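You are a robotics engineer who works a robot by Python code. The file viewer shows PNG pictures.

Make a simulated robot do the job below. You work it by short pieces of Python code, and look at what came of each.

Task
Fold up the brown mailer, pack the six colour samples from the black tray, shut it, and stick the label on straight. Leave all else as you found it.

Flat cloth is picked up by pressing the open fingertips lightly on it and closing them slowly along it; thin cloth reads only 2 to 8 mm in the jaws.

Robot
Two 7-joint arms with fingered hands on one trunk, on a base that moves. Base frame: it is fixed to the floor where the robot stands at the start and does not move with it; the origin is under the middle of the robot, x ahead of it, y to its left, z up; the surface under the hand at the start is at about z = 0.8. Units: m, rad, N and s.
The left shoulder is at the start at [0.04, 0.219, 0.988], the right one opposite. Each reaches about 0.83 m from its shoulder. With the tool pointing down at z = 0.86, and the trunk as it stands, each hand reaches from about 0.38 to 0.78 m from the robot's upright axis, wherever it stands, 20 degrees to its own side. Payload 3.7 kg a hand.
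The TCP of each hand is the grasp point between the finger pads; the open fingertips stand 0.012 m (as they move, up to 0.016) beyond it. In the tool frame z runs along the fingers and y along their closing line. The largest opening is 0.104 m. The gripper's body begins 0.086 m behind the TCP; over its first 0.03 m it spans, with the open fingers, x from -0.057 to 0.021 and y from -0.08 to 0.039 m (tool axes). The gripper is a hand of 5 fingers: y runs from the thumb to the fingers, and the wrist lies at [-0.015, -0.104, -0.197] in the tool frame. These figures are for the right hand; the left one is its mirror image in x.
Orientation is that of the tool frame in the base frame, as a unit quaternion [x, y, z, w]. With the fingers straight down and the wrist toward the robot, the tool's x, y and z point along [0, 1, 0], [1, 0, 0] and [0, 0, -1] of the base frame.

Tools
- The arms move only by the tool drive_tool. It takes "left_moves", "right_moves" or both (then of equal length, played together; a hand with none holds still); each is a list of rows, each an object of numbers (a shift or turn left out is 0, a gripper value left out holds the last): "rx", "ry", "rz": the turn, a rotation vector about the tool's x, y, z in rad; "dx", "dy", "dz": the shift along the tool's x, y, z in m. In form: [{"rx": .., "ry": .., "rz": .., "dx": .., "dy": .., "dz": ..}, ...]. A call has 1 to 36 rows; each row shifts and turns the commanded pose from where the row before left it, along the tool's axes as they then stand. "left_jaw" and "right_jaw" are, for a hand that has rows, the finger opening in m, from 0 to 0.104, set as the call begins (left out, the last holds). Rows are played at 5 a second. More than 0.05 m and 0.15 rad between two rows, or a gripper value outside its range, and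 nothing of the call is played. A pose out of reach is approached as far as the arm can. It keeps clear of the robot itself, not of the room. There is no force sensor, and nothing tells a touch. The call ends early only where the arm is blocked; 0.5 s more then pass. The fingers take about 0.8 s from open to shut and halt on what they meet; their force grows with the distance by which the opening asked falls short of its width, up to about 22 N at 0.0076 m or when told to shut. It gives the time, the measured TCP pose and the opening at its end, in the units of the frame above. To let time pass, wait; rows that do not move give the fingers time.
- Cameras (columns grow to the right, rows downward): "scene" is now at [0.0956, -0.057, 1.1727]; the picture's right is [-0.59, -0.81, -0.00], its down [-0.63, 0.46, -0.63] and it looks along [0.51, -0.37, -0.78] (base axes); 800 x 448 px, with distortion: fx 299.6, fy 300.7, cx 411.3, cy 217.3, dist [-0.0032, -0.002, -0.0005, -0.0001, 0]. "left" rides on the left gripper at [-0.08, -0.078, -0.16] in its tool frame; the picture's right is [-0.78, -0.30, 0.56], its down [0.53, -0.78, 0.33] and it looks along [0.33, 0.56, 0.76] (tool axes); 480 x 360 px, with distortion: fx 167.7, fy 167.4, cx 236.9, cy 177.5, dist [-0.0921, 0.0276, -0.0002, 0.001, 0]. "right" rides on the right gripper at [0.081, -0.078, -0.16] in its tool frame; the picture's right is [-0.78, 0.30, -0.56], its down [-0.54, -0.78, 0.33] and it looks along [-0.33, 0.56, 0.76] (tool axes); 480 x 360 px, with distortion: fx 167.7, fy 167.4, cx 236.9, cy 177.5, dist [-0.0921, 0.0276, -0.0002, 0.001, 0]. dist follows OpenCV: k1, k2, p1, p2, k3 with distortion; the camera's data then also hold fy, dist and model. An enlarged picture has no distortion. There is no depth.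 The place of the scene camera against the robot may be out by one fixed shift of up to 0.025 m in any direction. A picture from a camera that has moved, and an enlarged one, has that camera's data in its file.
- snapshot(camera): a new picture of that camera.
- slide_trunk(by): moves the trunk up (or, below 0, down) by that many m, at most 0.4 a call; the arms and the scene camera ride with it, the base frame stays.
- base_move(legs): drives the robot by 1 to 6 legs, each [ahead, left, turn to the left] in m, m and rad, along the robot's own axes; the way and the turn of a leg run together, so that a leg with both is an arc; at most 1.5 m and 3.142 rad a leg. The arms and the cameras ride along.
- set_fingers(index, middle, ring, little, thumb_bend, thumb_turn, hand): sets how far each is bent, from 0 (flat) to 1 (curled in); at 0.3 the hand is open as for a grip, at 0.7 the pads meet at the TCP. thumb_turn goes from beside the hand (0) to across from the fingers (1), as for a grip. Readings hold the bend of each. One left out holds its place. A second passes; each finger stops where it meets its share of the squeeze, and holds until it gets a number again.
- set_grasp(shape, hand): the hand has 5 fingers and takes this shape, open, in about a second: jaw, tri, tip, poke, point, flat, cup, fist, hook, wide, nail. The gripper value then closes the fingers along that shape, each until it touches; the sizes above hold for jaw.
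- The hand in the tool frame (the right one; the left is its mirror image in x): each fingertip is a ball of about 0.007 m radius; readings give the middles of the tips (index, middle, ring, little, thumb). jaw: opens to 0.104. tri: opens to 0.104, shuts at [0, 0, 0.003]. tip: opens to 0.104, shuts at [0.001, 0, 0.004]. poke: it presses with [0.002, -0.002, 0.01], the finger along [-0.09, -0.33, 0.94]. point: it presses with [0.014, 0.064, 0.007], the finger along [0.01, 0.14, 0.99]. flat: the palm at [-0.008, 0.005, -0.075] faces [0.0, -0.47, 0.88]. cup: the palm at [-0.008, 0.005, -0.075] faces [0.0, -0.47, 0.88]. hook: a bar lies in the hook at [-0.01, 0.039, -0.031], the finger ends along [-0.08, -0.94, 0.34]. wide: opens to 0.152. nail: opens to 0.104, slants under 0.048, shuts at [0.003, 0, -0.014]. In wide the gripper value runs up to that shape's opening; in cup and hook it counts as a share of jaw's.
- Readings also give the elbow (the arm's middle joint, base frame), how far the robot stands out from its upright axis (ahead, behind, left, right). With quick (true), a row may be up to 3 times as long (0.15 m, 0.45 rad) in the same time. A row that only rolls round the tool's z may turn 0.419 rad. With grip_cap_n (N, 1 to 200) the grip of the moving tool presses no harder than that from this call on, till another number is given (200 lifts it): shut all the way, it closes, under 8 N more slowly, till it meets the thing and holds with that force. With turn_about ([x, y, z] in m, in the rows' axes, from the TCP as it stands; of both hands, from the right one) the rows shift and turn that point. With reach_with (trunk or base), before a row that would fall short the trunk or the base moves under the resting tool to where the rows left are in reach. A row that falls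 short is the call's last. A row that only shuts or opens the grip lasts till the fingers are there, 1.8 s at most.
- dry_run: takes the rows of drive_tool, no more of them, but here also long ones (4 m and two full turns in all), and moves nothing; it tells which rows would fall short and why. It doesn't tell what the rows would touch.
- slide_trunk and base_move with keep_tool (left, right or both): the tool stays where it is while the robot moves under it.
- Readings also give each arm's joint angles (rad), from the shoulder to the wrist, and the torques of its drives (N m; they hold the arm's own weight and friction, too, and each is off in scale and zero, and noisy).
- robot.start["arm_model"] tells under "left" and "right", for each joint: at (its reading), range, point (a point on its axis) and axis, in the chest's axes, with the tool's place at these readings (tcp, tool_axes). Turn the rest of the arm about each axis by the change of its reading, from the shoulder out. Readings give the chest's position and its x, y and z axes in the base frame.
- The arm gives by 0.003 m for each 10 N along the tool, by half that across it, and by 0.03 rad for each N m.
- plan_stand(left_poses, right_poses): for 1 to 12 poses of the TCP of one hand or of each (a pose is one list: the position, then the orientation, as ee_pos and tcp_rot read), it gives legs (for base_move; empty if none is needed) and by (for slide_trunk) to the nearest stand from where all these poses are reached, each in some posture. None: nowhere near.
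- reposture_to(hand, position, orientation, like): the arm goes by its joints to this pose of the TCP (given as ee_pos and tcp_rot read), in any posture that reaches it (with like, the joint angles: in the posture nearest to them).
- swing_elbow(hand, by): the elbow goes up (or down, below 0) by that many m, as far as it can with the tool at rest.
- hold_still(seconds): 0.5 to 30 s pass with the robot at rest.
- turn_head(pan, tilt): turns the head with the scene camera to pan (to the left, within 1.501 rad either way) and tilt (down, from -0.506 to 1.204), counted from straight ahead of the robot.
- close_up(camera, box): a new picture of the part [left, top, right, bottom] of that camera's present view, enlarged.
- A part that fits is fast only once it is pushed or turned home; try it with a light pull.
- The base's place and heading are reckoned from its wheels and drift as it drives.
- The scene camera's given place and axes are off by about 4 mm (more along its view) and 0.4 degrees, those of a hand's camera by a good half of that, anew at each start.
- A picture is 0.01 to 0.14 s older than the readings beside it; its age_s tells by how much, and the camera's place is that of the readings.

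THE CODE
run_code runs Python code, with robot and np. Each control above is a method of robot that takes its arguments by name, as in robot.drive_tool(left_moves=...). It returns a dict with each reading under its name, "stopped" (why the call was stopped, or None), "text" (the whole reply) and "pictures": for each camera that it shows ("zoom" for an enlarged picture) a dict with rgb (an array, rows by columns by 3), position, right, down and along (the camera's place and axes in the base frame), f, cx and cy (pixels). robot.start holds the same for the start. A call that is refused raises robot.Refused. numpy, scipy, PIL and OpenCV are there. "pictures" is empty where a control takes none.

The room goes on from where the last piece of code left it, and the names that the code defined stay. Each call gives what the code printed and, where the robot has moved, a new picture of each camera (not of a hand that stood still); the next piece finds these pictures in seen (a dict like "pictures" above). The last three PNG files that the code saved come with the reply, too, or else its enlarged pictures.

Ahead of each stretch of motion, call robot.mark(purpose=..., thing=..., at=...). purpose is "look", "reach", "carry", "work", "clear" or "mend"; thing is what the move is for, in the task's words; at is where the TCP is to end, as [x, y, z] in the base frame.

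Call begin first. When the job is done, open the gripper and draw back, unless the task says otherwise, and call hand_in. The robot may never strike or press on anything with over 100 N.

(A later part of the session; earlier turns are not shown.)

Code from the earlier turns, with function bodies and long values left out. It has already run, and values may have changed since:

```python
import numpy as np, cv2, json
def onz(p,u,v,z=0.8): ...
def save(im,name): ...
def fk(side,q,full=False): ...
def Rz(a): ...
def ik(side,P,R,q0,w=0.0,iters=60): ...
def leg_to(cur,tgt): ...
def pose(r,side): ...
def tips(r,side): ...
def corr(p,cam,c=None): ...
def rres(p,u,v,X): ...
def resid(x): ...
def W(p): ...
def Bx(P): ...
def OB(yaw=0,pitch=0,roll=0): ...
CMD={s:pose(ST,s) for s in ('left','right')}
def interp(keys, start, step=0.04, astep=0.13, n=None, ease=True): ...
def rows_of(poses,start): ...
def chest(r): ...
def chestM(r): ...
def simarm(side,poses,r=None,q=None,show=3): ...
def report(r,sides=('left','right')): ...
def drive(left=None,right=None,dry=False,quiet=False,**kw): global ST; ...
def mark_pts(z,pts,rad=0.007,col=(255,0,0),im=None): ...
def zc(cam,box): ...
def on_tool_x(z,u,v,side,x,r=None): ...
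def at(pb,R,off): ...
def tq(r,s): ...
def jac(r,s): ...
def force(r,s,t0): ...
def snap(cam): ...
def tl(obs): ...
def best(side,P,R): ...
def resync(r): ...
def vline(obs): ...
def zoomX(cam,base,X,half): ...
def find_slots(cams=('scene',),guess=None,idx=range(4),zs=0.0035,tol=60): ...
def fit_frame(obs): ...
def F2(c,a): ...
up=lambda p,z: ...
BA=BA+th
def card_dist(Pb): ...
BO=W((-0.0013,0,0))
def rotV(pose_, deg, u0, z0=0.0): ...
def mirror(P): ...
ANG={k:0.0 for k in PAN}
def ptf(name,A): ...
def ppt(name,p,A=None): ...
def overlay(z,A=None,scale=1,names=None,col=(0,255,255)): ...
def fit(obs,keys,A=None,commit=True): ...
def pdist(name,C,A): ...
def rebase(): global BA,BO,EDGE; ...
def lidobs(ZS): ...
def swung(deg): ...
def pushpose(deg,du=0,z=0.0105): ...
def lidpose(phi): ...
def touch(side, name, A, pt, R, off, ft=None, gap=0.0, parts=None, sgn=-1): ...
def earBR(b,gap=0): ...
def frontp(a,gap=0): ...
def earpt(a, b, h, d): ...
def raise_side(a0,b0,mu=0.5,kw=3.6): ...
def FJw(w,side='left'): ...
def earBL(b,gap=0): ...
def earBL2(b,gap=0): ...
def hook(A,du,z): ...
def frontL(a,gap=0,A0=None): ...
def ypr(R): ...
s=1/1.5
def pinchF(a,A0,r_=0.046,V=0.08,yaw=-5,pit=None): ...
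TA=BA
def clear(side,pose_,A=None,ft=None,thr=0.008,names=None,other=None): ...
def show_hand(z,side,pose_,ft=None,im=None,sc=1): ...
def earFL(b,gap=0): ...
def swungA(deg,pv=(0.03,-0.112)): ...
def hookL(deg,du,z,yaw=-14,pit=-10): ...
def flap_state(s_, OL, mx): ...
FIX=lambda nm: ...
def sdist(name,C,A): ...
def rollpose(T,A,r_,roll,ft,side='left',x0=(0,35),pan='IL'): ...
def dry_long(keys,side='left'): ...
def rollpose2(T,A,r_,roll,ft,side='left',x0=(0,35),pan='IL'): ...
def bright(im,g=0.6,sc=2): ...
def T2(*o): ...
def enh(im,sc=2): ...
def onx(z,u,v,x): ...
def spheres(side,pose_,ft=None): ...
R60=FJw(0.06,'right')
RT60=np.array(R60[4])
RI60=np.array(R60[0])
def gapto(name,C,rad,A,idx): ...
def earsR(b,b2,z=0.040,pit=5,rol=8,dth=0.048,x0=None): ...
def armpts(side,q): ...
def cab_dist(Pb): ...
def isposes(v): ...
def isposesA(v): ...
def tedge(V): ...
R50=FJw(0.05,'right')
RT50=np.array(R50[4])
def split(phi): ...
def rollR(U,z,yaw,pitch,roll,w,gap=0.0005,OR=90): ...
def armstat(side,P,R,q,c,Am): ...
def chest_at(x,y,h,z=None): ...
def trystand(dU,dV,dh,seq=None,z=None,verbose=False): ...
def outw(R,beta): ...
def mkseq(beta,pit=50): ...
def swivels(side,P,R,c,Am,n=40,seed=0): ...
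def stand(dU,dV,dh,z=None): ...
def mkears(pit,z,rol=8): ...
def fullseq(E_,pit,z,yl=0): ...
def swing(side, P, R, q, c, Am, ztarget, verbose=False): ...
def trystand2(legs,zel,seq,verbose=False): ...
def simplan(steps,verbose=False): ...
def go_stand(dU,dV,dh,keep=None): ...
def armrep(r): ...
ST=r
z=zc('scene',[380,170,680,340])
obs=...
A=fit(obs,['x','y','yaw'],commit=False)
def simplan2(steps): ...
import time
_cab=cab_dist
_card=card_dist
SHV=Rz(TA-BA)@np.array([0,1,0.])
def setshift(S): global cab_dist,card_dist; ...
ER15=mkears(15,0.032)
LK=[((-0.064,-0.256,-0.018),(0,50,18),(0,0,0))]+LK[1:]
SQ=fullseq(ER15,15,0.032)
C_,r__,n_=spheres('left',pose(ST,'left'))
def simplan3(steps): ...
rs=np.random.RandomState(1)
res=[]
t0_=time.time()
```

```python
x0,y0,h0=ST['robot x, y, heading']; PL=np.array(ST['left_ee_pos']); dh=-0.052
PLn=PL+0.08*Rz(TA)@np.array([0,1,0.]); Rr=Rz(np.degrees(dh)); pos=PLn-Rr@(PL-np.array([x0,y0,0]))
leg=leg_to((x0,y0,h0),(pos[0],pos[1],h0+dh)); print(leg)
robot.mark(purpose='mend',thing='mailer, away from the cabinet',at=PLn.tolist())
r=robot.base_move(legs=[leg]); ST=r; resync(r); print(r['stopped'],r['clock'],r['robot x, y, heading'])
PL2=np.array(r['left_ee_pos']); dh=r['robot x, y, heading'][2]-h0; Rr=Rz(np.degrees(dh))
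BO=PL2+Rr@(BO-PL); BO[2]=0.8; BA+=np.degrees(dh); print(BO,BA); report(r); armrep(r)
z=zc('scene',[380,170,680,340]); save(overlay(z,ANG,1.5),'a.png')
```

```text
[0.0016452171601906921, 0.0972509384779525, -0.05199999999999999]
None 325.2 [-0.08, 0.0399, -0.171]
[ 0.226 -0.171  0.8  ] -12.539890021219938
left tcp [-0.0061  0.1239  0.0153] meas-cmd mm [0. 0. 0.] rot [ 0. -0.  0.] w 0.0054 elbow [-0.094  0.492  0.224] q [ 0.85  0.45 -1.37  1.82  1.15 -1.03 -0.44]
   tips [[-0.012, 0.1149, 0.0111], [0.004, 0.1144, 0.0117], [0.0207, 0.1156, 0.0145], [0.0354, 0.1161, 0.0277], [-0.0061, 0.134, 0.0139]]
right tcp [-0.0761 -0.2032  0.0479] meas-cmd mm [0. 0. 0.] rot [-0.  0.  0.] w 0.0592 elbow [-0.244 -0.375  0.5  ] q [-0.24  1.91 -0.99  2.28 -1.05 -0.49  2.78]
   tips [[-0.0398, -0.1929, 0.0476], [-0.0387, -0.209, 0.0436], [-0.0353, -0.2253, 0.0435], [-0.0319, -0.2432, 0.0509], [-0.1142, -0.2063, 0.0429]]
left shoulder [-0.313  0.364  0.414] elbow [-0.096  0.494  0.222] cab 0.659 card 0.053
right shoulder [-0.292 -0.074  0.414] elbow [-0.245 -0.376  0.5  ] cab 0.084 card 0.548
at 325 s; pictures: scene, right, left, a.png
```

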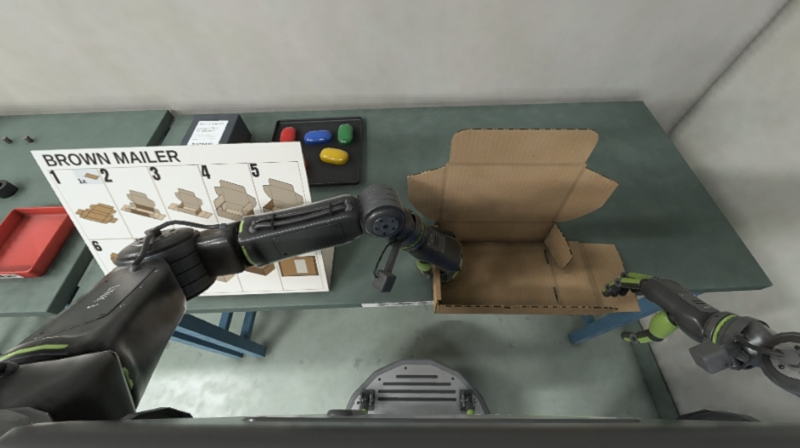

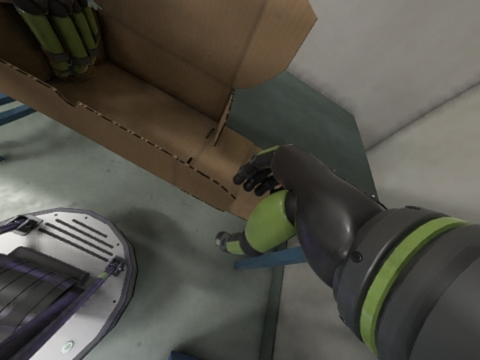

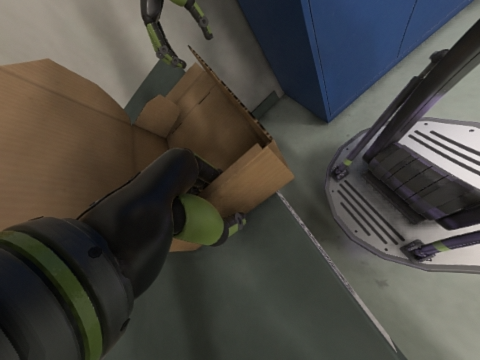

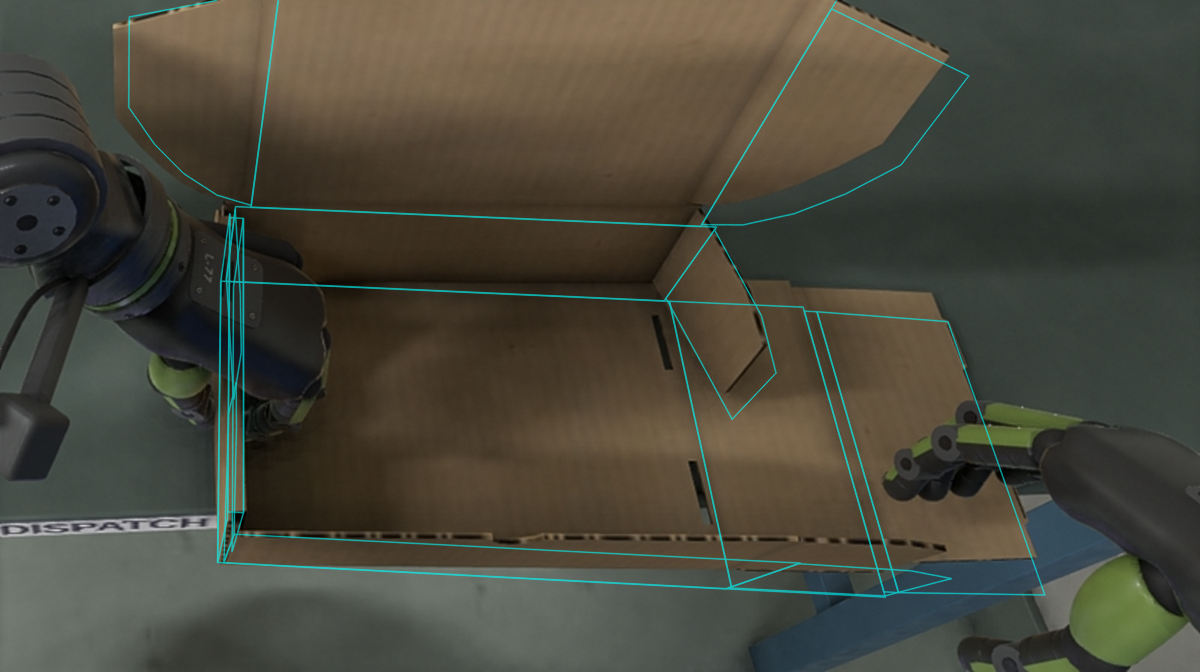

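```python
obs=[(z,662*s,342*s,'base',(0.042,-0.1194)),(z,700*s,492*s,'base',(-0.042,-0.1194)),(z,933*s,292*s,'IR',(0.074,-0.278)),(z,1035*s,557*s,'IR',(-0.074,-0.278)),(z,222*s,563*s,'base',(-0.079,0.126)),(z,789*s,281*s,'OR',(0.079,-0.2))]
A=fit(obs,['x','y','yaw']); rebase()
save(overlay(z,ANG,1.5),'a.png')
zl=snap('left'); z2=zc('left',[260,40,420,160]); save(bright(z2['rgb'],0.6,2),'b.png')
S=snap('scene')
for u,v in [(0,314),(200,309),(400,303),(771,286)]:
    pass
z3=zc('scene',[600,230,800,342]); save(z3['rgb'],'c.png')
print('edge',[round(tedge(V),4) for V in (-0.256,0,0.12)])
```

```text
{'x': 0.0058, 'y': 0.0003, 'yaw': 2.5} res mm [0.2 0.1 1.3 0.6 1.1 1.2]
frame [ 0.2317 -0.172   0.8   ] -10.009283893372874 edge -0.056681601332203665
edge [np.float64(-0.0416), np.float64(-0.0493), np.float64(-0.0528)]
at 325 s; pictures: a.png, b.png, c.png
```

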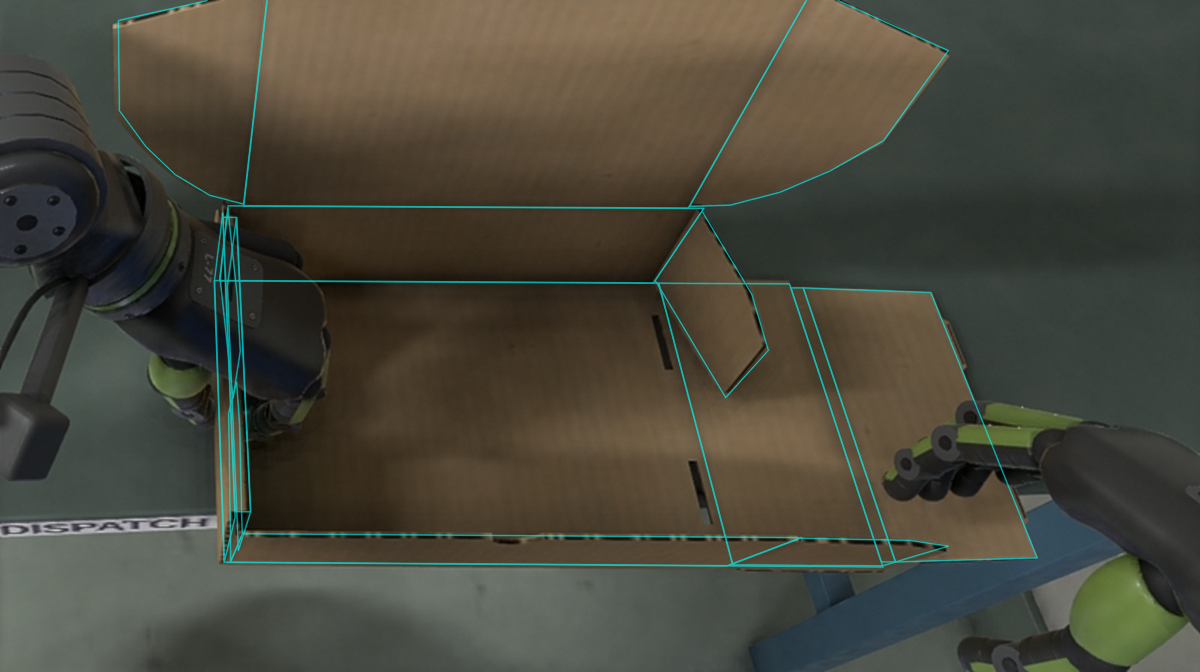

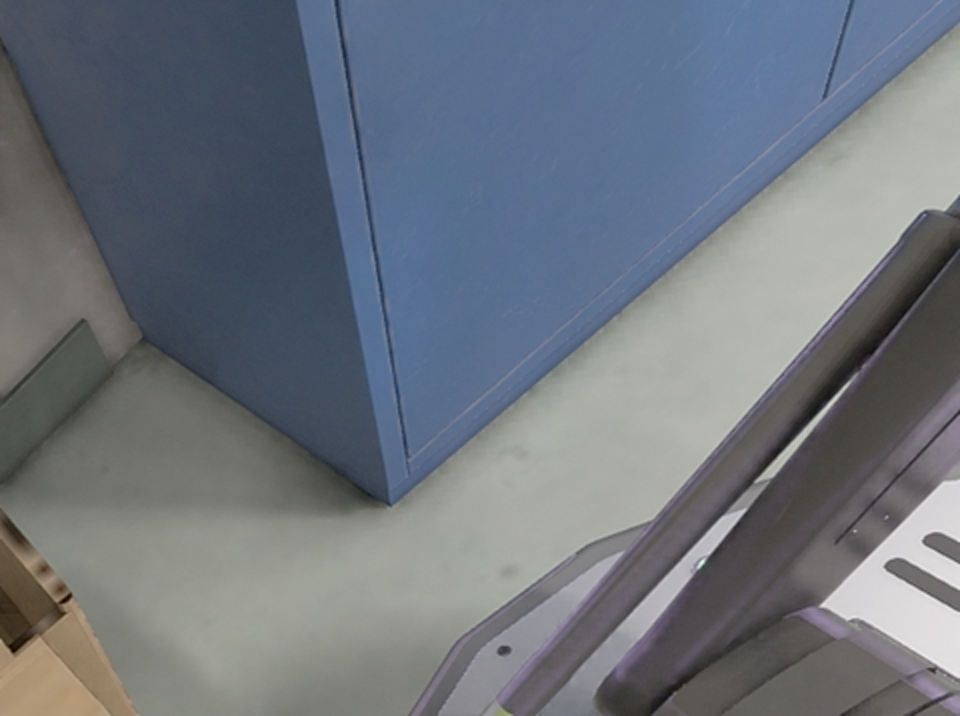

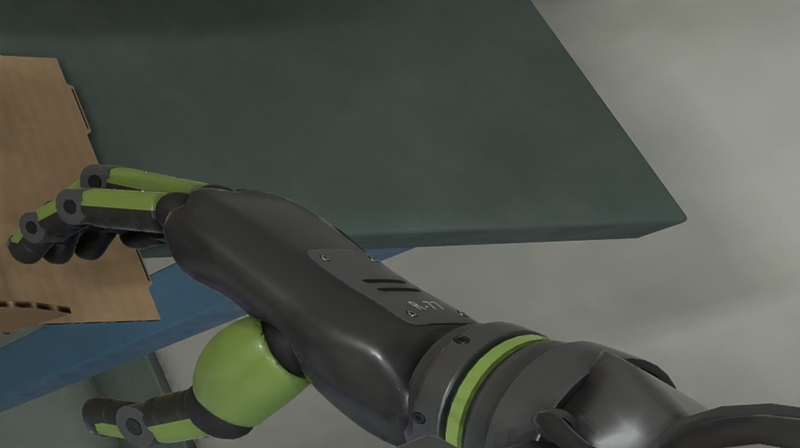

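```python
pc=[onz(z2,u/2,v/2,0) for u,v in [(388,506),(145,338),(958,25)]]; print(np.round(pc,3))
CABC=pc[0][:2]; CABA=np.arctan2(pc[0][1]-pc[2][1],pc[0][0]-pc[2][0]); print(np.degrees(CABA),Bx(pc[0]))
for u,v in [(686,219),(365,236),(145,247)]: p=onz(z3,u,v,0.8); print(Bx(p).round(4),round(tedge(Bx(p)[1]),4))
p=onz(z,0,517*s,0.8); print(Bx(p).round(4),round(tedge(Bx(p)[1]),4))
SHV=Rz(TA-BA)@np.array([0,1,0.])
cur=pose(ST,'right')
ER15=mkears(15,0.032)
import io,contextlib
def mkroll():
    with contextlib.redirect_stdout(io.StringIO()):
        a=[rollR(*a) for a in [(-0.058,0.060,8,47,4,0.06),(-0.050,0.060,28,46,0,0.06),(-0.038,0.060,48,40,-4,0.06),(-0.024,0.059,66,28,-5,0.06),(-0.012,0.057,80,13,-3,0.06),(-0.006,0.054,88,2,0,0.06)]]
        b=[rollR(*a) for a in [(-0.005,0.042,90,-2,0,0.045),(-0.004,0.028,90,-3,0,0.038),(-0.004,0.017,90,-3,0,0.036)]]
    return a,b
RROLL,RLOW=mkroll(); SQ=fullseq(ER15,15,0.032)
for p,A_ in ER15: print(Bx(p[0]).round(4),ypr(p[1]),Bx(p[0]+p[1]@RT60).round(4),Bx(p[0]+p[1]@RI60).round(4),clear('right',p,A_,R60,thr=0.006))
for st_ in [(-0.03,0.24,-0.15),(-0.04,0.22,-0.12),(-0.02,0.23,-0.18),(-0.04,0.2,-0.15)]:
    print(st_,simplan3([SQ[0],('base',st_)]+SQ[1:]))
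simplan([SQ[0],('base',(-0.03,0.23,-0.15))]+SQ[1:],True)
```

```text
[[-0.235 -0.462  0.   ]
 [-0.291 -0.894  0.   ]
 [-0.822 -0.383  0.   ]]
-7.649348068508807 [-0.4093 -0.3666 -0.8   ]
[-0.019 -0.578  0.   ] -0.032
[-0.0294 -0.4042  0.    ] -0.0372
[-0.0361 -0.2867  0.    ] -0.0407
[-0.0569  0.2389  0.    ] -0.0564
[-0.0551 -0.1752  0.0439] [-4. 15.  8.] [-0.091 -0.171  0.032] [-0.0181 -0.1726  0.0506] {'FR': ('tip4', 0)}
[-0.0338 -0.1746  0.0439] [-4. 15.  8.] [-0.0697 -0.1704  0.032 ] [ 0.0032 -0.1721  0.0506] {'FR': ('tip4', 0)}
[-0.0148 -0.1652  0.0439] [-4. 15.  8.] [-0.0507 -0.161   0.032 ] [ 0.0222 -0.1626  0.0506] {'FR': ('tip4', 0)}
[-0.0026 -0.1487  0.0439] [-0.5 15.   8. ] [-0.0387 -0.1467  0.032 ] [ 0.0342 -0.1439  0.0506] {'FR': ('tip4', 0), 'BR': ('f0', 0)}
[ 0.0029 -0.1335  0.0439] [-1.1 15.   8. ] [-0.0331 -0.1311  0.032 ] [ 0.0398 -0.1291  0.0506] {'FR': ('th', 0), 'BR': ('tip0', 0)}
[ 0.0044 -0.1201  0.0439] [-0.6 15.   8. ] [-0.0317 -0.1181  0.032 ] [ 0.0412 -0.1153  0.0506] {'FR': ('th', 0), 'BR': ('tip0', 0)}
[ 0.0014 -0.101   0.0439] [ 5.3 15.   8. ] [-0.0347 -0.1027  0.032 ] [ 0.0375 -0.0926  0.0506] {'FR': ('th', 0), 'BR': ('tip0', 0)}
(-0.03, 0.24, -0.15) {'m': 0.16, 'ml': 0.23, 'dq': 0.21, 'cab': [0.045, 0.066, 0.099], 'card': [0.042, 0.032, 0.021]}
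(-0.04, 0.22, -0.12) {'m': 0.16, 'ml': 0.26, 'dq': 0.22, 'cab': [0.045, 0.066, 0.099], 'card': [0.045, 0.033, 0.021]}
(-0.02, 0.23, -0.18) {'m': 0.16, 'ml': 0.31, 'dq': 0.5, 'cab': [0.043, 0.066, 0.099], 'card': [0.039, 0.03, 0.021]}
(-0.04, 0.2, -0.15) {'m': 0.16, 'ml': 0.37, 'dq': 0.55, 'cab': [0.039, 0.066, 0.099], 'card': [0.044, 0.033, 0.021]}
ears [-0.269 -0.368  0.49 ] 0.08 [-0.25  1.88 -0.99  2.28 -1.04 -0.56  2.73]
ears [-0.287 -0.378  0.41 ] 0.062 [-0.23  1.61 -0.85  2.33 -0.6  -0.8   2.19]
ears [-0.293 -0.37   0.34 ] 0.056 [-0.1   1.38 -0.78  2.34 -0.31 -0.77  1.72]
base [-0.38  -0.15   0.381] [ 0.56  1.49 -1.22  1.67 -0.35  0.1   1.86] L [-0.058  0.502  0.232] [ 0.94 -0.13 -1.35  1.16  1.07 -0.99 -0.36]
transit [-0.383 -0.15   0.38 ] 0.158 [ 0.46  1.49 -1.11  1.63 -0.22  0.13  1.74]
transit [-0.39  -0.147  0.362] 0.132 [ 0.1   1.44 -0.83  1.2   0.39  0.58  1.25]
transit [-0.375 -0.106  0.249] 0.091 [ 0.08  1.06 -0.77  0.6   0.63  1.15  1.03]
lift [-0.375 -0.112  0.259] 0.103 [ 0.09  1.1  -0.76  0.67  0.64  1.1   1.04]
lift [-0.408 -0.146  0.366] 0.113 [-0.31  1.46 -0.61  1.24  1.08  0.99  0.85]
lift [-0.395 -0.151  0.41 ] 0.156 [-0.42  1.61 -0.65  1.7   1.54  0.93  0.11]
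roll [-0.396 -0.151  0.406] 0.156 [-0.41  1.6  -0.64  1.71  1.5   0.9   0.05]
roll [-0.403 -0.144  0.354] 0.143 [-0.18  1.42 -0.57  1.34  0.49  0.97  0.7 ]
roll [-0.353 -0.135  0.312] 0.165 [ 0.36  1.24 -0.73  1.03 -0.29  1.3   1.08]
roll [-0.293 -0.127  0.312] 0.207 [ 0.75  1.12 -0.91  0.95 -0.84  1.5   1.2 ]
roll [-0.258 -0.116  0.311] 0.233 [ 0.89  1.03 -1.07  0.99 -1.22  1.49  1.23]
ears e0.000 m0.16 cab0.056 | base cab0.044 m0.20 L m0.27 card0.043 | transit e0.000 m0.55 cab0.080 | lift e0.000 m0.63 cab0.100 | roll e0.000 m0.48 cab0.143
at 325 s; pictures: none, as the robot has not moved
```

```python
pl=pose(ST,'left'); print(ypr(pl[1]))
robot.mark(purpose='work',thing='mailer base, held down',at=pl[0].tolist())
r=robot.set_fingers(middle=0.33,ring=0.3,hand='left'); ST=r; report(r,('left',)); print(r['left_bend'])
y_=ypr(pl[1]); HL=(pl[0]+np.array([0,0,-0.0055]),OB(y_[0],y_[1]-2.5,y_[2]))
ER15=mkears(15,0.032)
P2=interp([at((-0.106,-0.186,0.033),OB(0,13,10),RT60)]+[e[0] for e in ER15],CMD['right'],step=0.016,astep=0.12)
Lp=interp([HL],CMD['left'],n=2)
robot.mark(purpose='work',thing='right ears of the mailer',at=P2[-1][0].tolist())
r=drive(left=Lp,right=P2); armrep(r)
A=dict(ANG,FR=133,BR=133)
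z=zc('scene',[400,190,660,336]); save(overlay(z,A,1.5),'a.png')
zl=snap('left'); zr=snap('right')
save(np.hstack([bright(zl['rgb'],0.7,1.5),bright(zr['rgb'],0.7,1.5)]),'c.png')
```

```text
[-95.6  -2.5   0.5]
left tcp [-0.0071  0.1233  0.0164] meas-cmd mm [-0.7 -0.7  1.1] rot [-0.004 -0.004 -0.   ] w 0.0055 elbow [-0.081  0.501  0.223] q [ 0.84  0.45 -1.36  1.83  1.15 -1.03 -0.44]
   tips [[-0.0155, 0.1129, 0.0121], [0.0024, 0.0985, 0.0115], [0.0142, 0.0763, 0.0108], [0.034, 0.1124, 0.03], [-0.0065, 0.1317, 0.0146]]
[0.66, 0.57, 0.4, 0.71, 0.67, 1.0]
t 329.2
left tcp [-0.0066  0.1225  0.0151] meas-cmd mm [-0.2 -1.6  5.3] rot [-0.015 -0.004  0.001] w 0.0055 elbow [-0.073  0.489  0.224] q [ 0.86  0.43 -1.38  1.82  1.13 -1.06 -0.41]
   tips [[-0.015, 0.1122, 0.0104], [0.0029, 0.0895, 0.0095], [0.0134, 0.0614, 0.0111], [0.0344, 0.1112, 0.0285], [-0.0061, 0.1309, 0.0136]]
right tcp [ 0.0023 -0.1017  0.0457] meas-cmd mm [ 0.9 -0.7  1.8] rot [-0.    -0.003  0.004] w 0.0593 elbow [-0.293 -0.368  0.338] q [-0.08  1.37 -0.79  2.34 -0.3  -0.74  1.67]
   tips [[0.0393, -0.0932, 0.0511], [0.0393, -0.1096, 0.0501], [0.0417, -0.1259, 0.0519], [0.0422, -0.1433, 0.0611], [-0.0327, -0.1019, 0.0335]]
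left shoulder [-0.303  0.377  0.415] elbow [-0.076  0.492  0.224] cab 0.658 card 0.056
right shoulder [-0.301 -0.061  0.415] elbow [-0.292 -0.369  0.338] cab 0.057 card 0.480
at 329 s; pictures: scene, right, a.png, c.png
```

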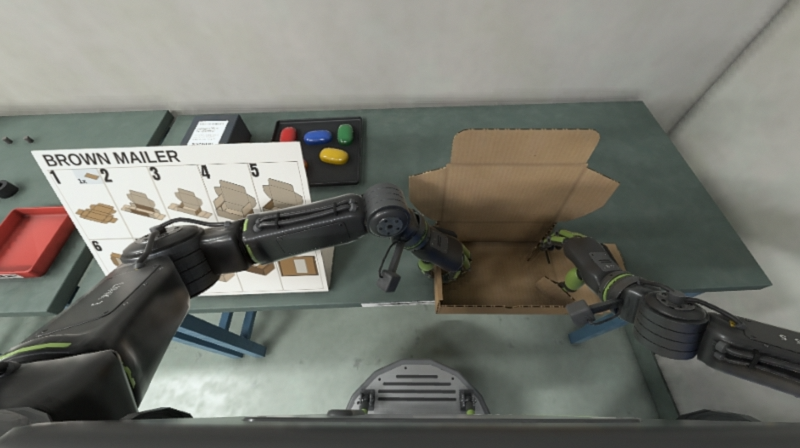

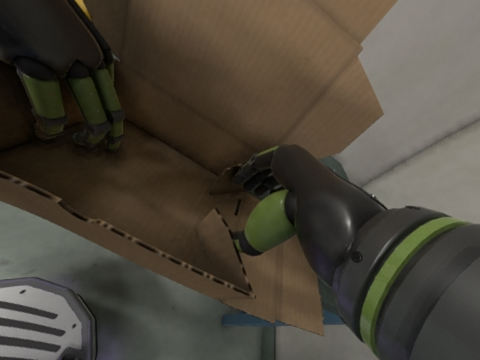

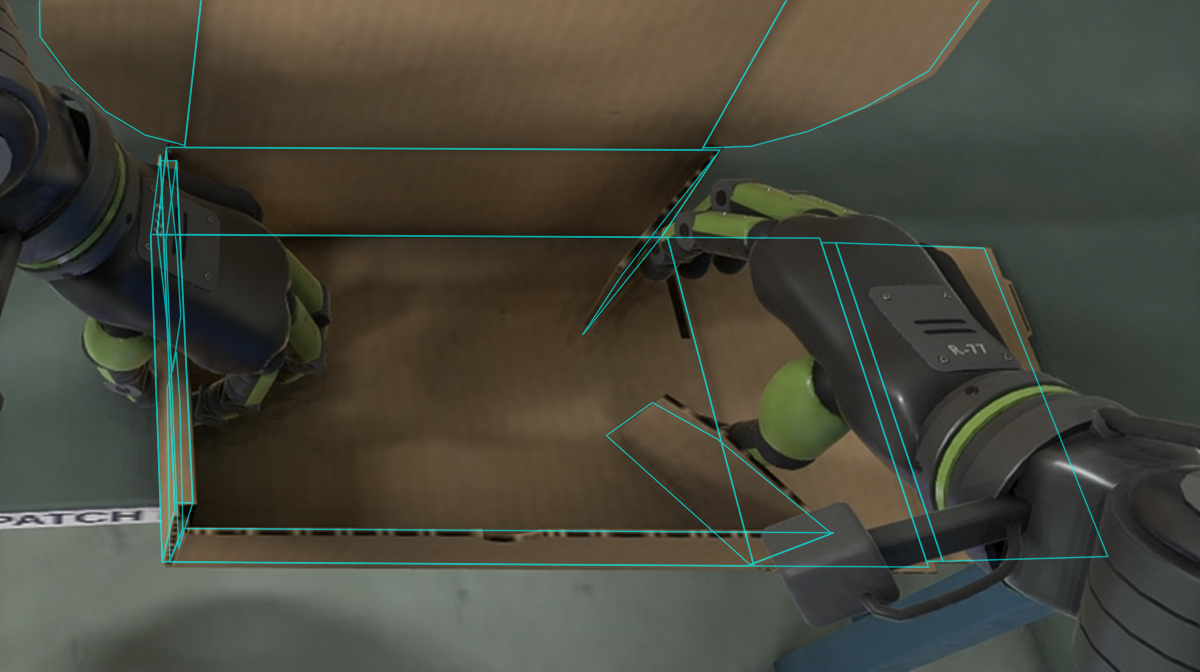

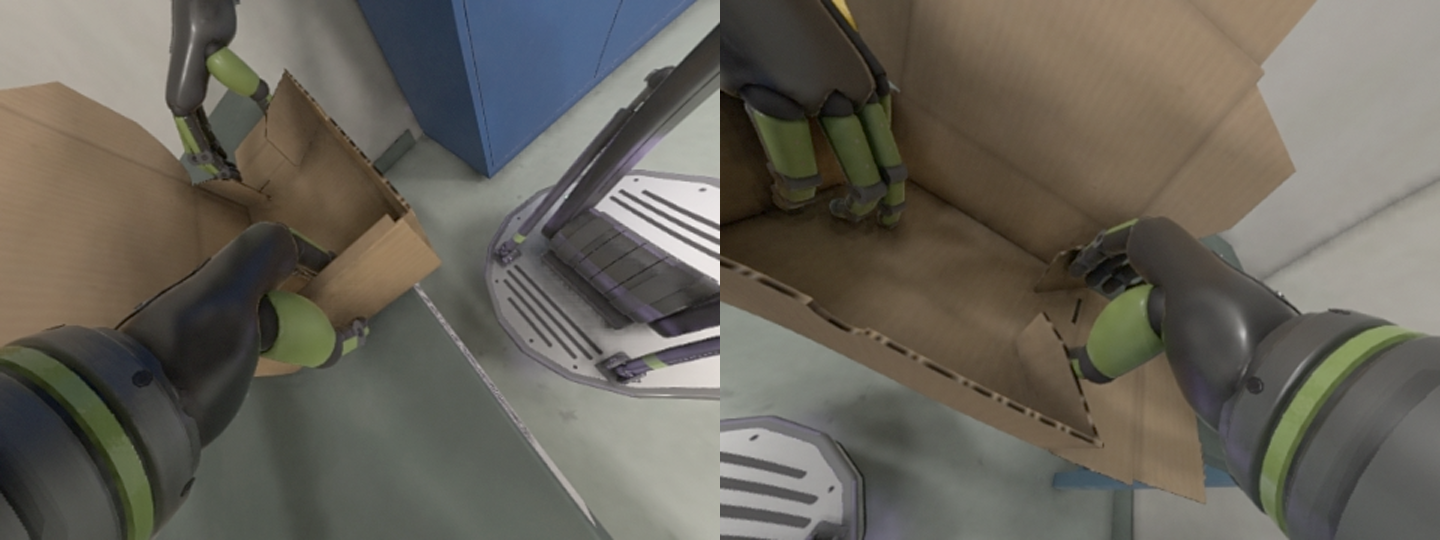

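```python
p,R=CMD['right']; I_=Bx(p+R@RI60); y_=ypr(R)
pn=at(I_+np.array([-0.001,0,0]),OB(y_[0]-3.5,y_[1]-3,y_[2]),RI60)
r=drive(right=interp([pn],CMD['right'],n=2))
SQ=fullseq(ER15,12,0.034)
for st_ in [(-0.03,0.23,-0.15),(-0.02,0.21,-0.1),(-0.03,0.21,-0.1),(-0.03,0.19,-0.08),(-0.02,0.22,-0.13)]:
    print(st_,simplan3([('base',st_)]+SQ[1:]))
z=zc('scene',[400,190,660,336]); save(overlay(z,A,1.5),'a.png')
```

```text
t 330.1
right tcp [-0.0005 -0.0993  0.0463] meas-cmd mm [-0.2 -0.2  0.4] rot [ 0.002 -0.001 -0.   ] w 0.0601 elbow [-0.29  -0.366  0.331] q [-0.04  1.35 -0.8   2.37 -0.17 -0.83  1.6 ]
   tips [[0.0367, -0.0929, 0.0517], [0.0362, -0.1094, 0.0487], [0.0377, -0.1258, 0.0504], [0.0378, -0.1432, 0.0596], [-0.0384, -0.0987, 0.035]]
(-0.03, 0.23, -0.15) {'m': 0.0, 'ml': 0.25, 'dq': 0.95, 'cab': [0.046, 0.073, 0.113], 'card': [0.045, 0.035, 0.025]}
(-0.02, 0.21, -0.1) {'m': 0.18, 'ml': 0.26, 'dq': 1.38, 'cab': [0.051, 0.074, 0.114], 'card': [0.046, 0.035, 0.025]}
(-0.03, 0.21, -0.1) {'m': 0.19, 'ml': 0.26, 'dq': 0.51, 'cab': [0.049, 0.073, 0.113], 'card': [0.047, 0.036, 0.025]}
(-0.03, 0.19, -0.08) None
(-0.02, 0.22, -0.13) {'m': 0.19, 'ml': 0.27, 'dq': 1.0, 'cab': [0.049, 0.073, 0.114], 'card': [0.044, 0.035, 0.025]}
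at 330 s; pictures: scene, right, a.png
```

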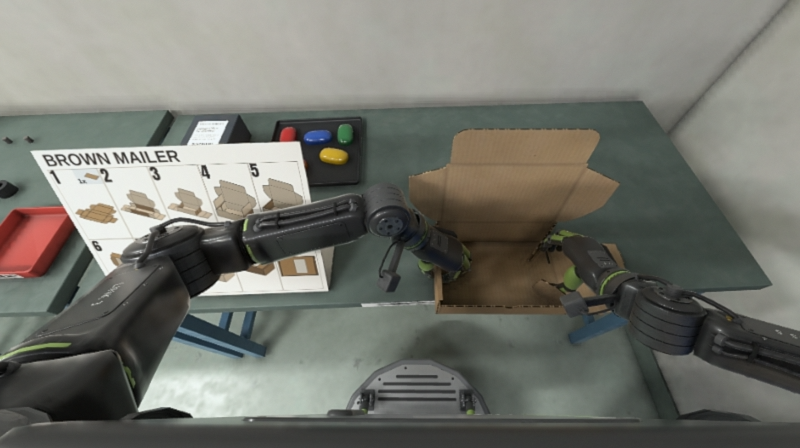

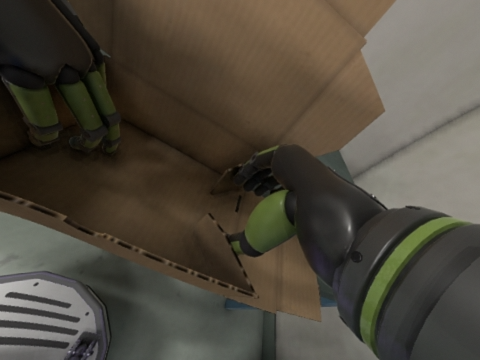

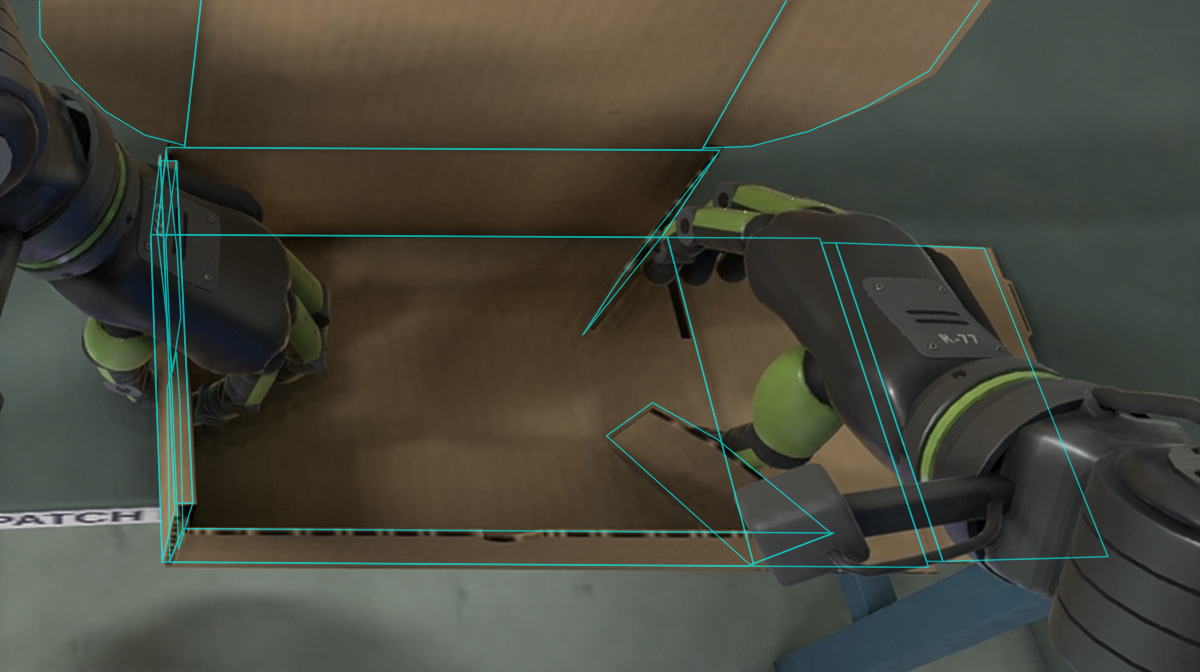

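```python
def fine(seq,k=3):
    out=[]; prev=CMD['right']
    for nm,ps in seq:
        out.append((nm,interp(ps,prev,n=len(ps)*k,ease=False))); prev=ps[-1]
    return out
def legs_fine(st_,n=4): return [('base',tuple(np.array(st_)*(i+1)/n)) for i in range(n)]
FS=fine(SQ[1:]); res=[]
for dU in (-0.04,-0.02,0.0):
  for dV in (0.17,0.2,0.23,0.26):
    for dh in (-0.05,-0.1,-0.15,-0.2,-0.25):
        o=simplan3(legs_fine((dU,dV,dh),3)+FS)
        if o and o['m']>0.1: print((dU,dV,dh),o['m'],o['ml'],o['dq'],o['cab'][0],o['card'][0])
```

```text
(-0.04, 0.17, -0.1) 0.16 0.39 0.21 0.043 0.049
(-0.04, 0.17, -0.15) 0.11 0.45 0.32 0.036 0.047
(-0.04, 0.2, -0.1) 0.16 0.28 0.16 0.046 0.049
(-0.02, 0.17, -0.15) 0.16 0.46 0.15 0.041 0.042
(-0.02, 0.2, -0.15) 0.16 0.36 0.42 0.045 0.043
(0.0, 0.17, -0.2) 0.16 0.52 0.19 0.039 0.032
(0.0, 0.2, -0.15) 0.16 0.36 0.59 0.049 0.037
(0.0, 0.23, -0.15) 0.16 0.26 0.75 0.051 0.039
at 330 s; pictures: none, as the robot has not moved
```

```python
robot.mark(purpose='work',thing='right ears held in; stand for the right flap',at=list(ST['right_ee_pos']))
r=go_stand(-0.032,0.185,-0.12,'both'); ST=r; print(r['stopped'],r['clock'],r['robot x, y, heading']); report(r); resync(r); armrep(r)
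z=zc('scene',[440,170,720,327]); save(overlay(z,A,1.5),'a.png')
```

```text
None 334.4 [-0.077, 0.2292, -0.291]
left tcp [-0.0061  0.1241  0.0142] meas-cmd mm [0.3 0.1 4.4] rot [-0.013 -0.002  0.003] w 0.0055 elbow [-0.057  0.496  0.226] q [ 0.92 -0.03 -1.36  1.3   1.06 -1.04 -0.35]
   tips [[-0.0133, 0.1151, 0.0092], [0.0027, 0.0904, 0.0089], [0.0141, 0.0631, 0.01], [0.035, 0.1129, 0.0275], [-0.0049, 0.133, 0.0129]]
right tcp [ 0.0016 -0.099   0.0472] meas-cmd mm [1.9 0.1 1.3] rot [0.004 0.001 0.   ] w 0.0578 elbow [-0.374 -0.198  0.381] q [ 0.2   1.51 -0.85  1.88  0.48 -0.17  1.08]
   tips [[0.0372, -0.0918, 0.0506], [0.0386, -0.1083, 0.0481], [0.0398, -0.1254, 0.0512], [0.0399, -0.1428, 0.0604], [-0.0333, -0.0983, 0.0371]]
left shoulder [-0.31   0.555  0.415] elbow [-0.059  0.497  0.227] cab 0.659 card 0.050
right shoulder [-0.359  0.119  0.415] elbow [-0.375 -0.196  0.384] cab 0.114 card 0.470
at 334 s; pictures: scene, a.png
```

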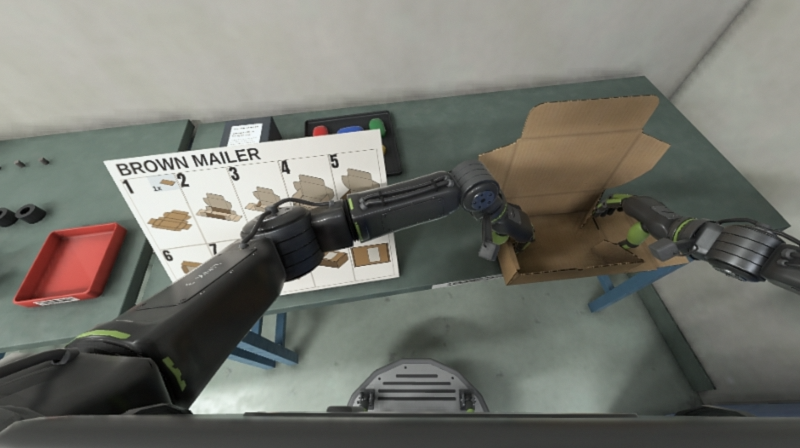

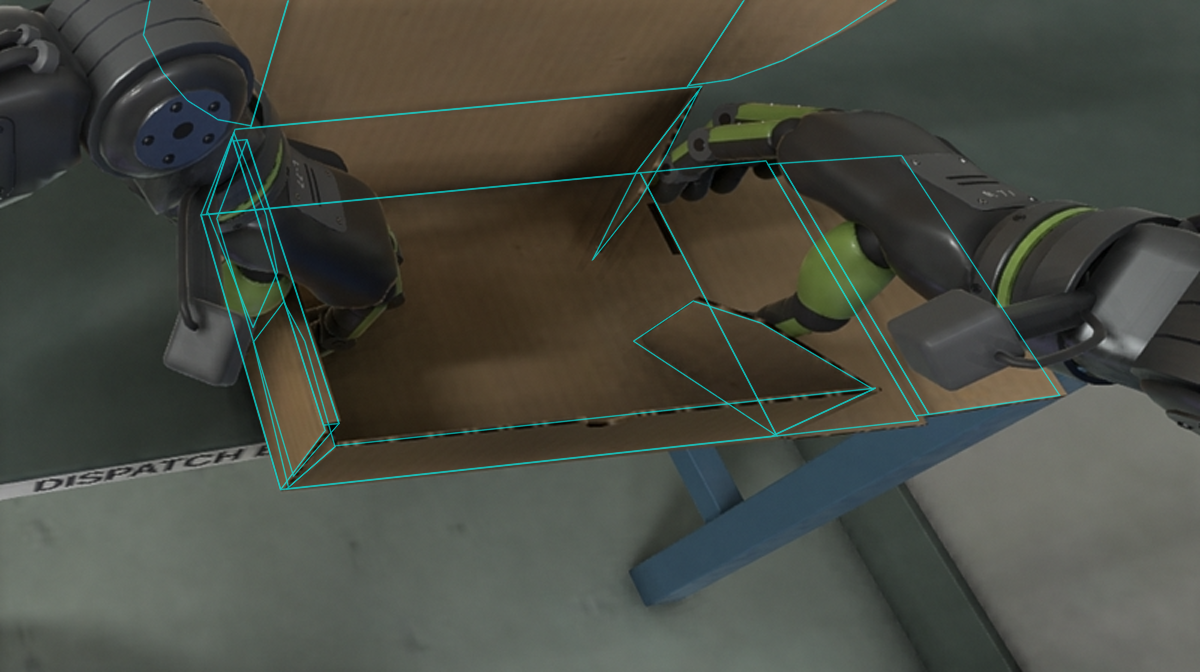

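```python
cur=pose(ST,'right')
AE=dict(ANG,FR=80,BR=80)
TR1=[(W((-0.004,-0.165,0.046)),OB(0,14,10)),(W((-0.030,-0.230,0.046)),OB(0,22,14)),at((-0.104,-0.256,0.006),OB(0,40,16),RT50),at((-0.096,-0.256,-0.019),OB(0,50,18),RT50),at((-0.066,-0.256,-0.019),OB(0,50,18),RT50)]
PT=interp(TR1,CMD['right'],step=0.025)
for p in PT: print(Bx(p[0]).round(3),ypr(p[1]),Bx(p[0]+p[1]@RT50).round(3),clear('right',p,AE,R50,thr=0.008))
RLIFT=[(at(T,OB(*y_),RT50),dict(AE,OR=a_[0],TR=a_[1],IR=a_[2])) for T,y_,a_ in LK]
PLf=interp([e[0] for e in RLIFT[1:]],PT[-1],step=0.02)
PR=interp([e[0] for e in RROLL+RLOW],PLf[-1],step=0.025)
FS=fine([('transit',PT),('lift',PLf),('roll',PR)])
print(simplan3(FS)); simplan([('transit',PT),('lift',PLf),('roll',PR)],True)
print(robot.dry_run(right_moves=rows_of(PT+PLf,CMD['right']))['text'][:300])
```

```text
[ 0.001 -0.111  0.047] [ 1.5 12.3  8.5] [-0.031 -0.11   0.038] {'FR': ('th', 3), 'BR': ('f1', -4)}
[-0.001 -0.135  0.047] [ 0.8 13.1  9.2] [-0.033 -0.134  0.037] {'FR': ('tip4', -7), 'BR': ('f0', -8)}
[-0.003 -0.158  0.046] [ 0.2 13.8  9.8] [-0.035 -0.157  0.036] {}
[-0.01  -0.181  0.046] [-0.1 16.  11. ] [-0.042 -0.179  0.035] {}
[-0.019 -0.203  0.046] [-0.1 18.7 12.4] [-0.05  -0.201  0.034] {}
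[-0.028 -0.225  0.046] [-0.  21.4 13.7] [-0.058 -0.222  0.032] {}
[-0.045 -0.24   0.041] [-0.1 27.5 14.6] [-0.074 -0.235  0.024] {}
[-0.065 -0.252  0.034] [-0.1 34.4 15.4] [-0.091 -0.247  0.014] {}
[-0.08  -0.263  0.025] [-0.  41.3 16.3] [-0.103 -0.256  0.003] {}
[-0.077 -0.264  0.01 ] [-0.  48.3 17.7] [-0.097 -0.256 -0.015] {}
[-0.058 -0.264  0.006] [ 0. 50. 18.] [-0.078 -0.256 -0.019] {'table': ('tip2', 14)}
[-0.047 -0.264  0.006] [ 0. 50. 18.] [-0.066 -0.256 -0.019] {'IR': ('th', 6), 'table': ('tip2', 14)}
{'m': 0.62, 'ml': 0.37, 'dq': 0.41, 'cab': [0.076, 0.114, 0.161], 'card': [0.049, 0.037, 0.024]}
transit [-0.375 -0.197  0.387] 0.113 [ 0.21  1.52 -0.87  1.83  0.53 -0.12  1.05]
transit [-0.381 -0.197  0.402] 0.112 [ 0.43  1.57 -1.23  1.54  0.67  0.32  1.  ]
transit [-0.377 -0.192  0.356] 0.076 [ 0.22  1.44 -1.41  1.17  1.2   1.08  0.66]
lift [-0.361 -0.18   0.308] 0.098 [ 0.25  1.27 -1.39  0.99  1.24  1.17  0.69]
lift [-0.381 -0.196  0.381] 0.097 [ 0.26  1.52 -1.37  1.35  1.32  1.1   0.66]
lift [-0.391 -0.197  0.416] 0.111 [ 0.27  1.63 -1.37  1.7   1.46  1.02  0.33]
roll [-0.388 -0.197  0.408] 0.111 [ 0.27  1.6  -1.37  1.86  1.62  0.94 -0.15]
roll [-0.379 -0.197  0.389] 0.113 [ 0.34  1.54 -1.29  1.54  0.82  0.95  0.41]
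roll [-0.35  -0.193  0.36 ] 0.123 [ 0.57  1.41 -1.22  1.28  0.03  1.1   0.89]
roll [-0.301 -0.186  0.348] 0.151 [ 0.88  1.26 -1.28  1.21 -0.61  1.26  1.2 ]
roll [-0.26  -0.173  0.34 ] 0.184 [ 1.03  1.14 -1.39  1.22 -1.05  1.28  1.33]
transit e0.000 m0.68 cab0.076 | lift e0.000 m0.62 cab0.094 | roll e0.000 m0.66 cab0.111
every row is in reach
right fingertips at the last pose, as now bent (base frame): [[0.199, -0.307, 0.909], [0.195, -0.324, 0.907], [0.19, -0.339, 0.909], [0.179, -0.353, 0.918], [0.147, -0.295, 0.859]]
at 334 s; pictures: scene
```

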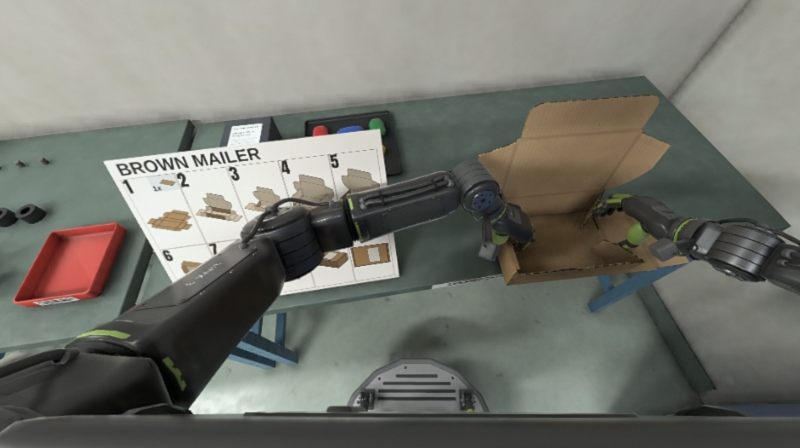

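```python
r=robot.hold_still(seconds=8); ST=r
HL=(CMD['left'][0]+np.array([0,0,-0.006]),CMD['left'][1])
robot.mark(purpose='reach',thing='right side wall of the mailer',at=PT[-1][0].tolist())
r=drive(left=interp([HL],CMD['left'],n=2),right=PT,right_jaw=0.05); armrep(r)
z=zc('scene',[500,180,760,326]); im=overlay(z,AE,1.5); save(show_hand(z,'right',pose(r,'right'),r['right_fingertips'],im,1.5),'a.png')
zl=snap('left'); zr=snap('right')
save(np.hstack([bright(zl['rgb'],0.7,1.5),bright(zr['rgb'],0.7,1.5)]),'c.png')
```

```text
t 345.8
left tcp [-0.0034  0.1204  0.0156] meas-cmd mm [ 2.7 -3.7  7.4] rot [-0.016  0.001  0.   ] w 0.0053 elbow [-0.052  0.501  0.236] q [ 0.96 -0.02 -1.41  1.3   1.1  -0.98 -0.33]
   tips [[-0.0114, 0.111, 0.011], [0.0052, 0.0866, 0.0097], [0.0168, 0.0593, 0.0124], [0.0377, 0.1094, 0.029], [-0.0028, 0.1299, 0.014]]
right tcp [-0.0461 -0.264   0.0049] meas-cmd mm [ 0.4  0.3 -1.5] rot [-0.006 -0.003 -0.007] w 0.0483 elbow [-0.347 -0.18   0.307] q [ 0.4   1.25 -1.63  0.97  1.35  1.23  0.65]
   tips [[-0.022, -0.2652, 0.028], [-0.0224, -0.2815, 0.0225], [-0.0257, -0.2969, 0.0195], [-0.0329, -0.3146, 0.0246], [-0.0651, -0.256, -0.022]]
left shoulder [-0.308  0.555  0.418] elbow [-0.052  0.499  0.238] cab 0.660 card 0.049
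right shoulder [-0.358  0.119  0.418] elbow [-0.346 -0.179  0.308] cab 0.103 card 0.490
at 346 s; pictures: scene, right, a.png, c.png
```

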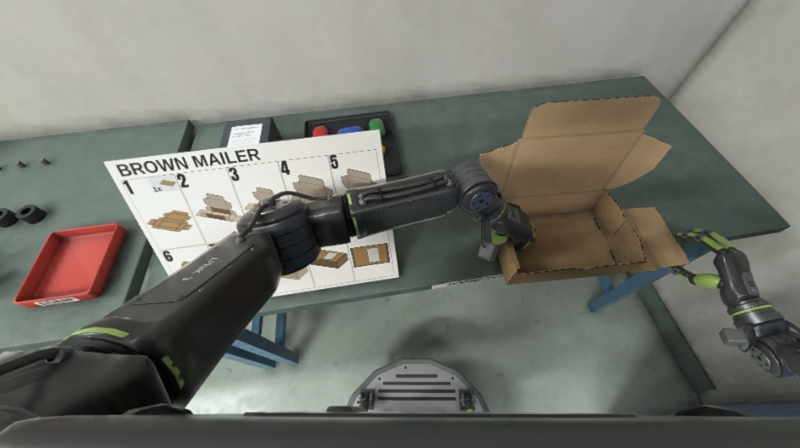

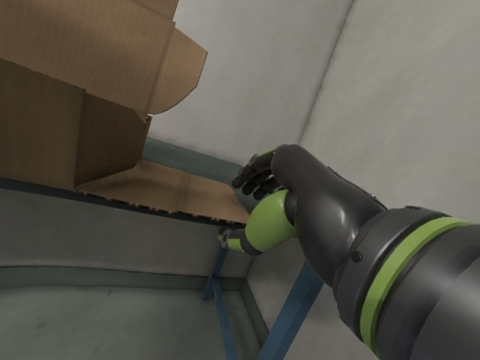

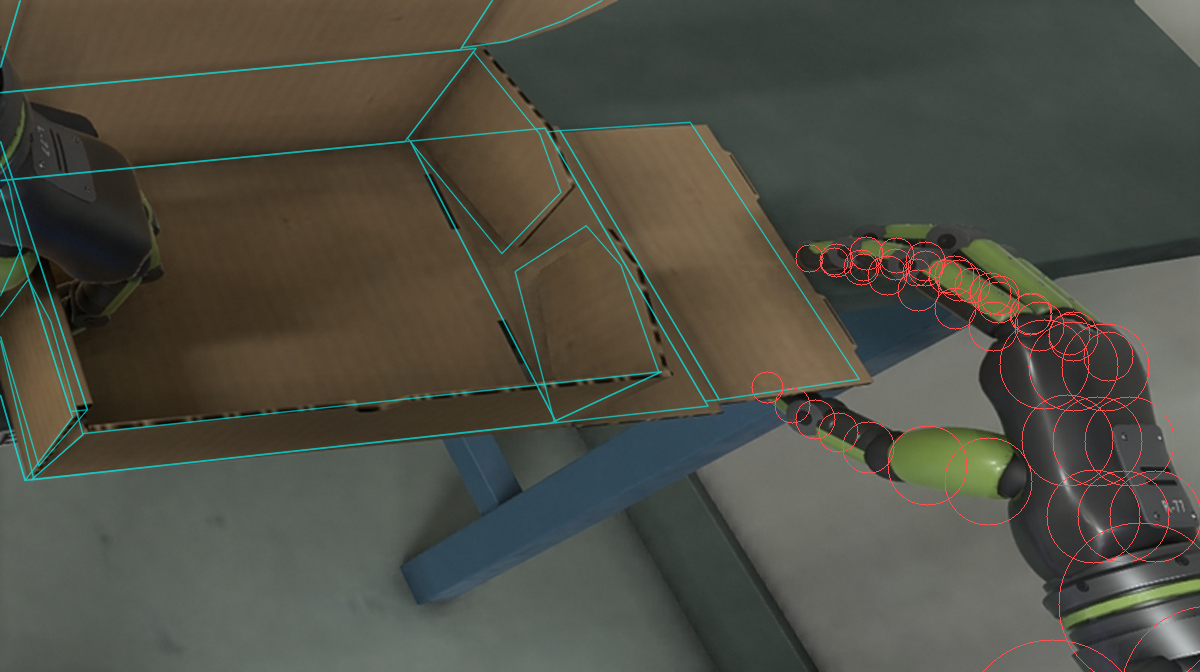

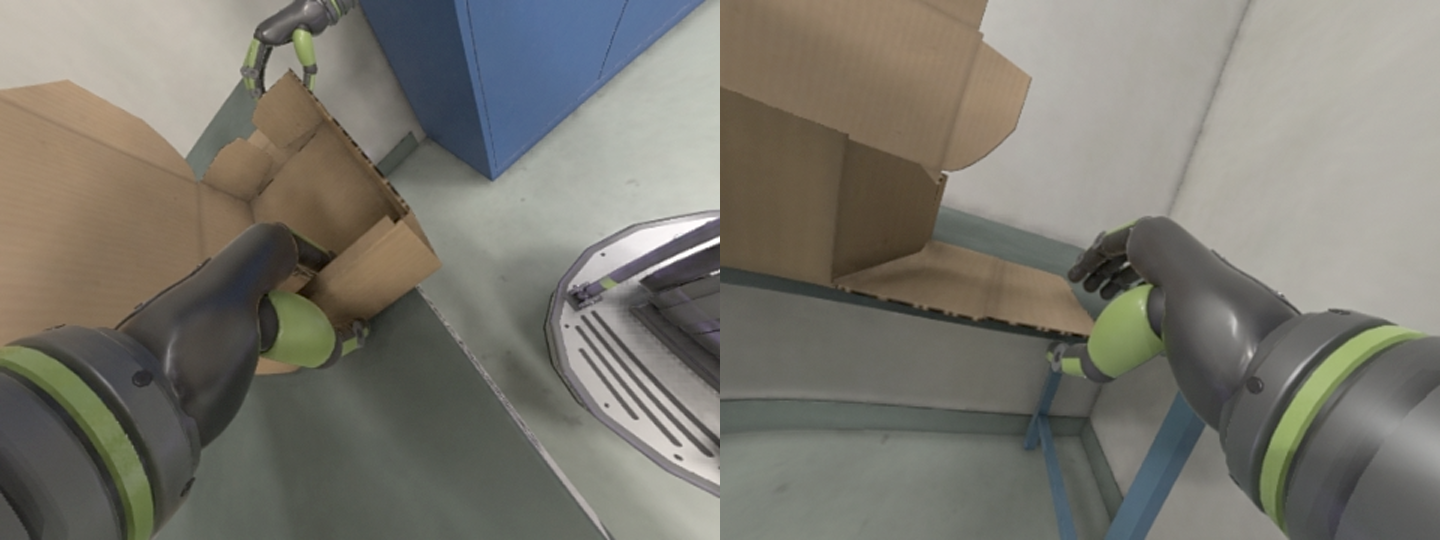

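```python
obs=[(z,513*s,342*s,'base',(-0.042,-0.1194)),(z,707*s,125*s,'IR',(0.074,-0.278)),(z,872*s,383*s,'IR',(-0.074,-0.278)),(z,30*s,478*s,'base',(-0.079,0.126)),
     (z,612*s,230*s,'FR',(-0.135,-0.198)),(z,574*s,186*s,'BR',(0.134,-0.198)),(z,522*s,245*s,'BR',(0.082,-0.198)),(z,670*s,373*s,'F',(-0.1525,-0.123)),(z,484*s,49*s,'B',(0.1525,-0.123))]
A=fit(obs,['x','y','yaw','FR','BR','F','B'],AE,commit=False)
z2=zc('scene',[590,185,700,285]); save(overlay(z2,A,1.5),'a.png')
```

```text
{'x': 0.0009, 'y': -0.0048, 'yaw': -0.7, 'FR': 75.2, 'BR': 77.0, 'F': 83.8, 'B': 85.0} res mm [4.1 2.1 1.  2.  1.2 1.8 2.3 0.4 1.9]
at 346 s; pictures: a.png
```

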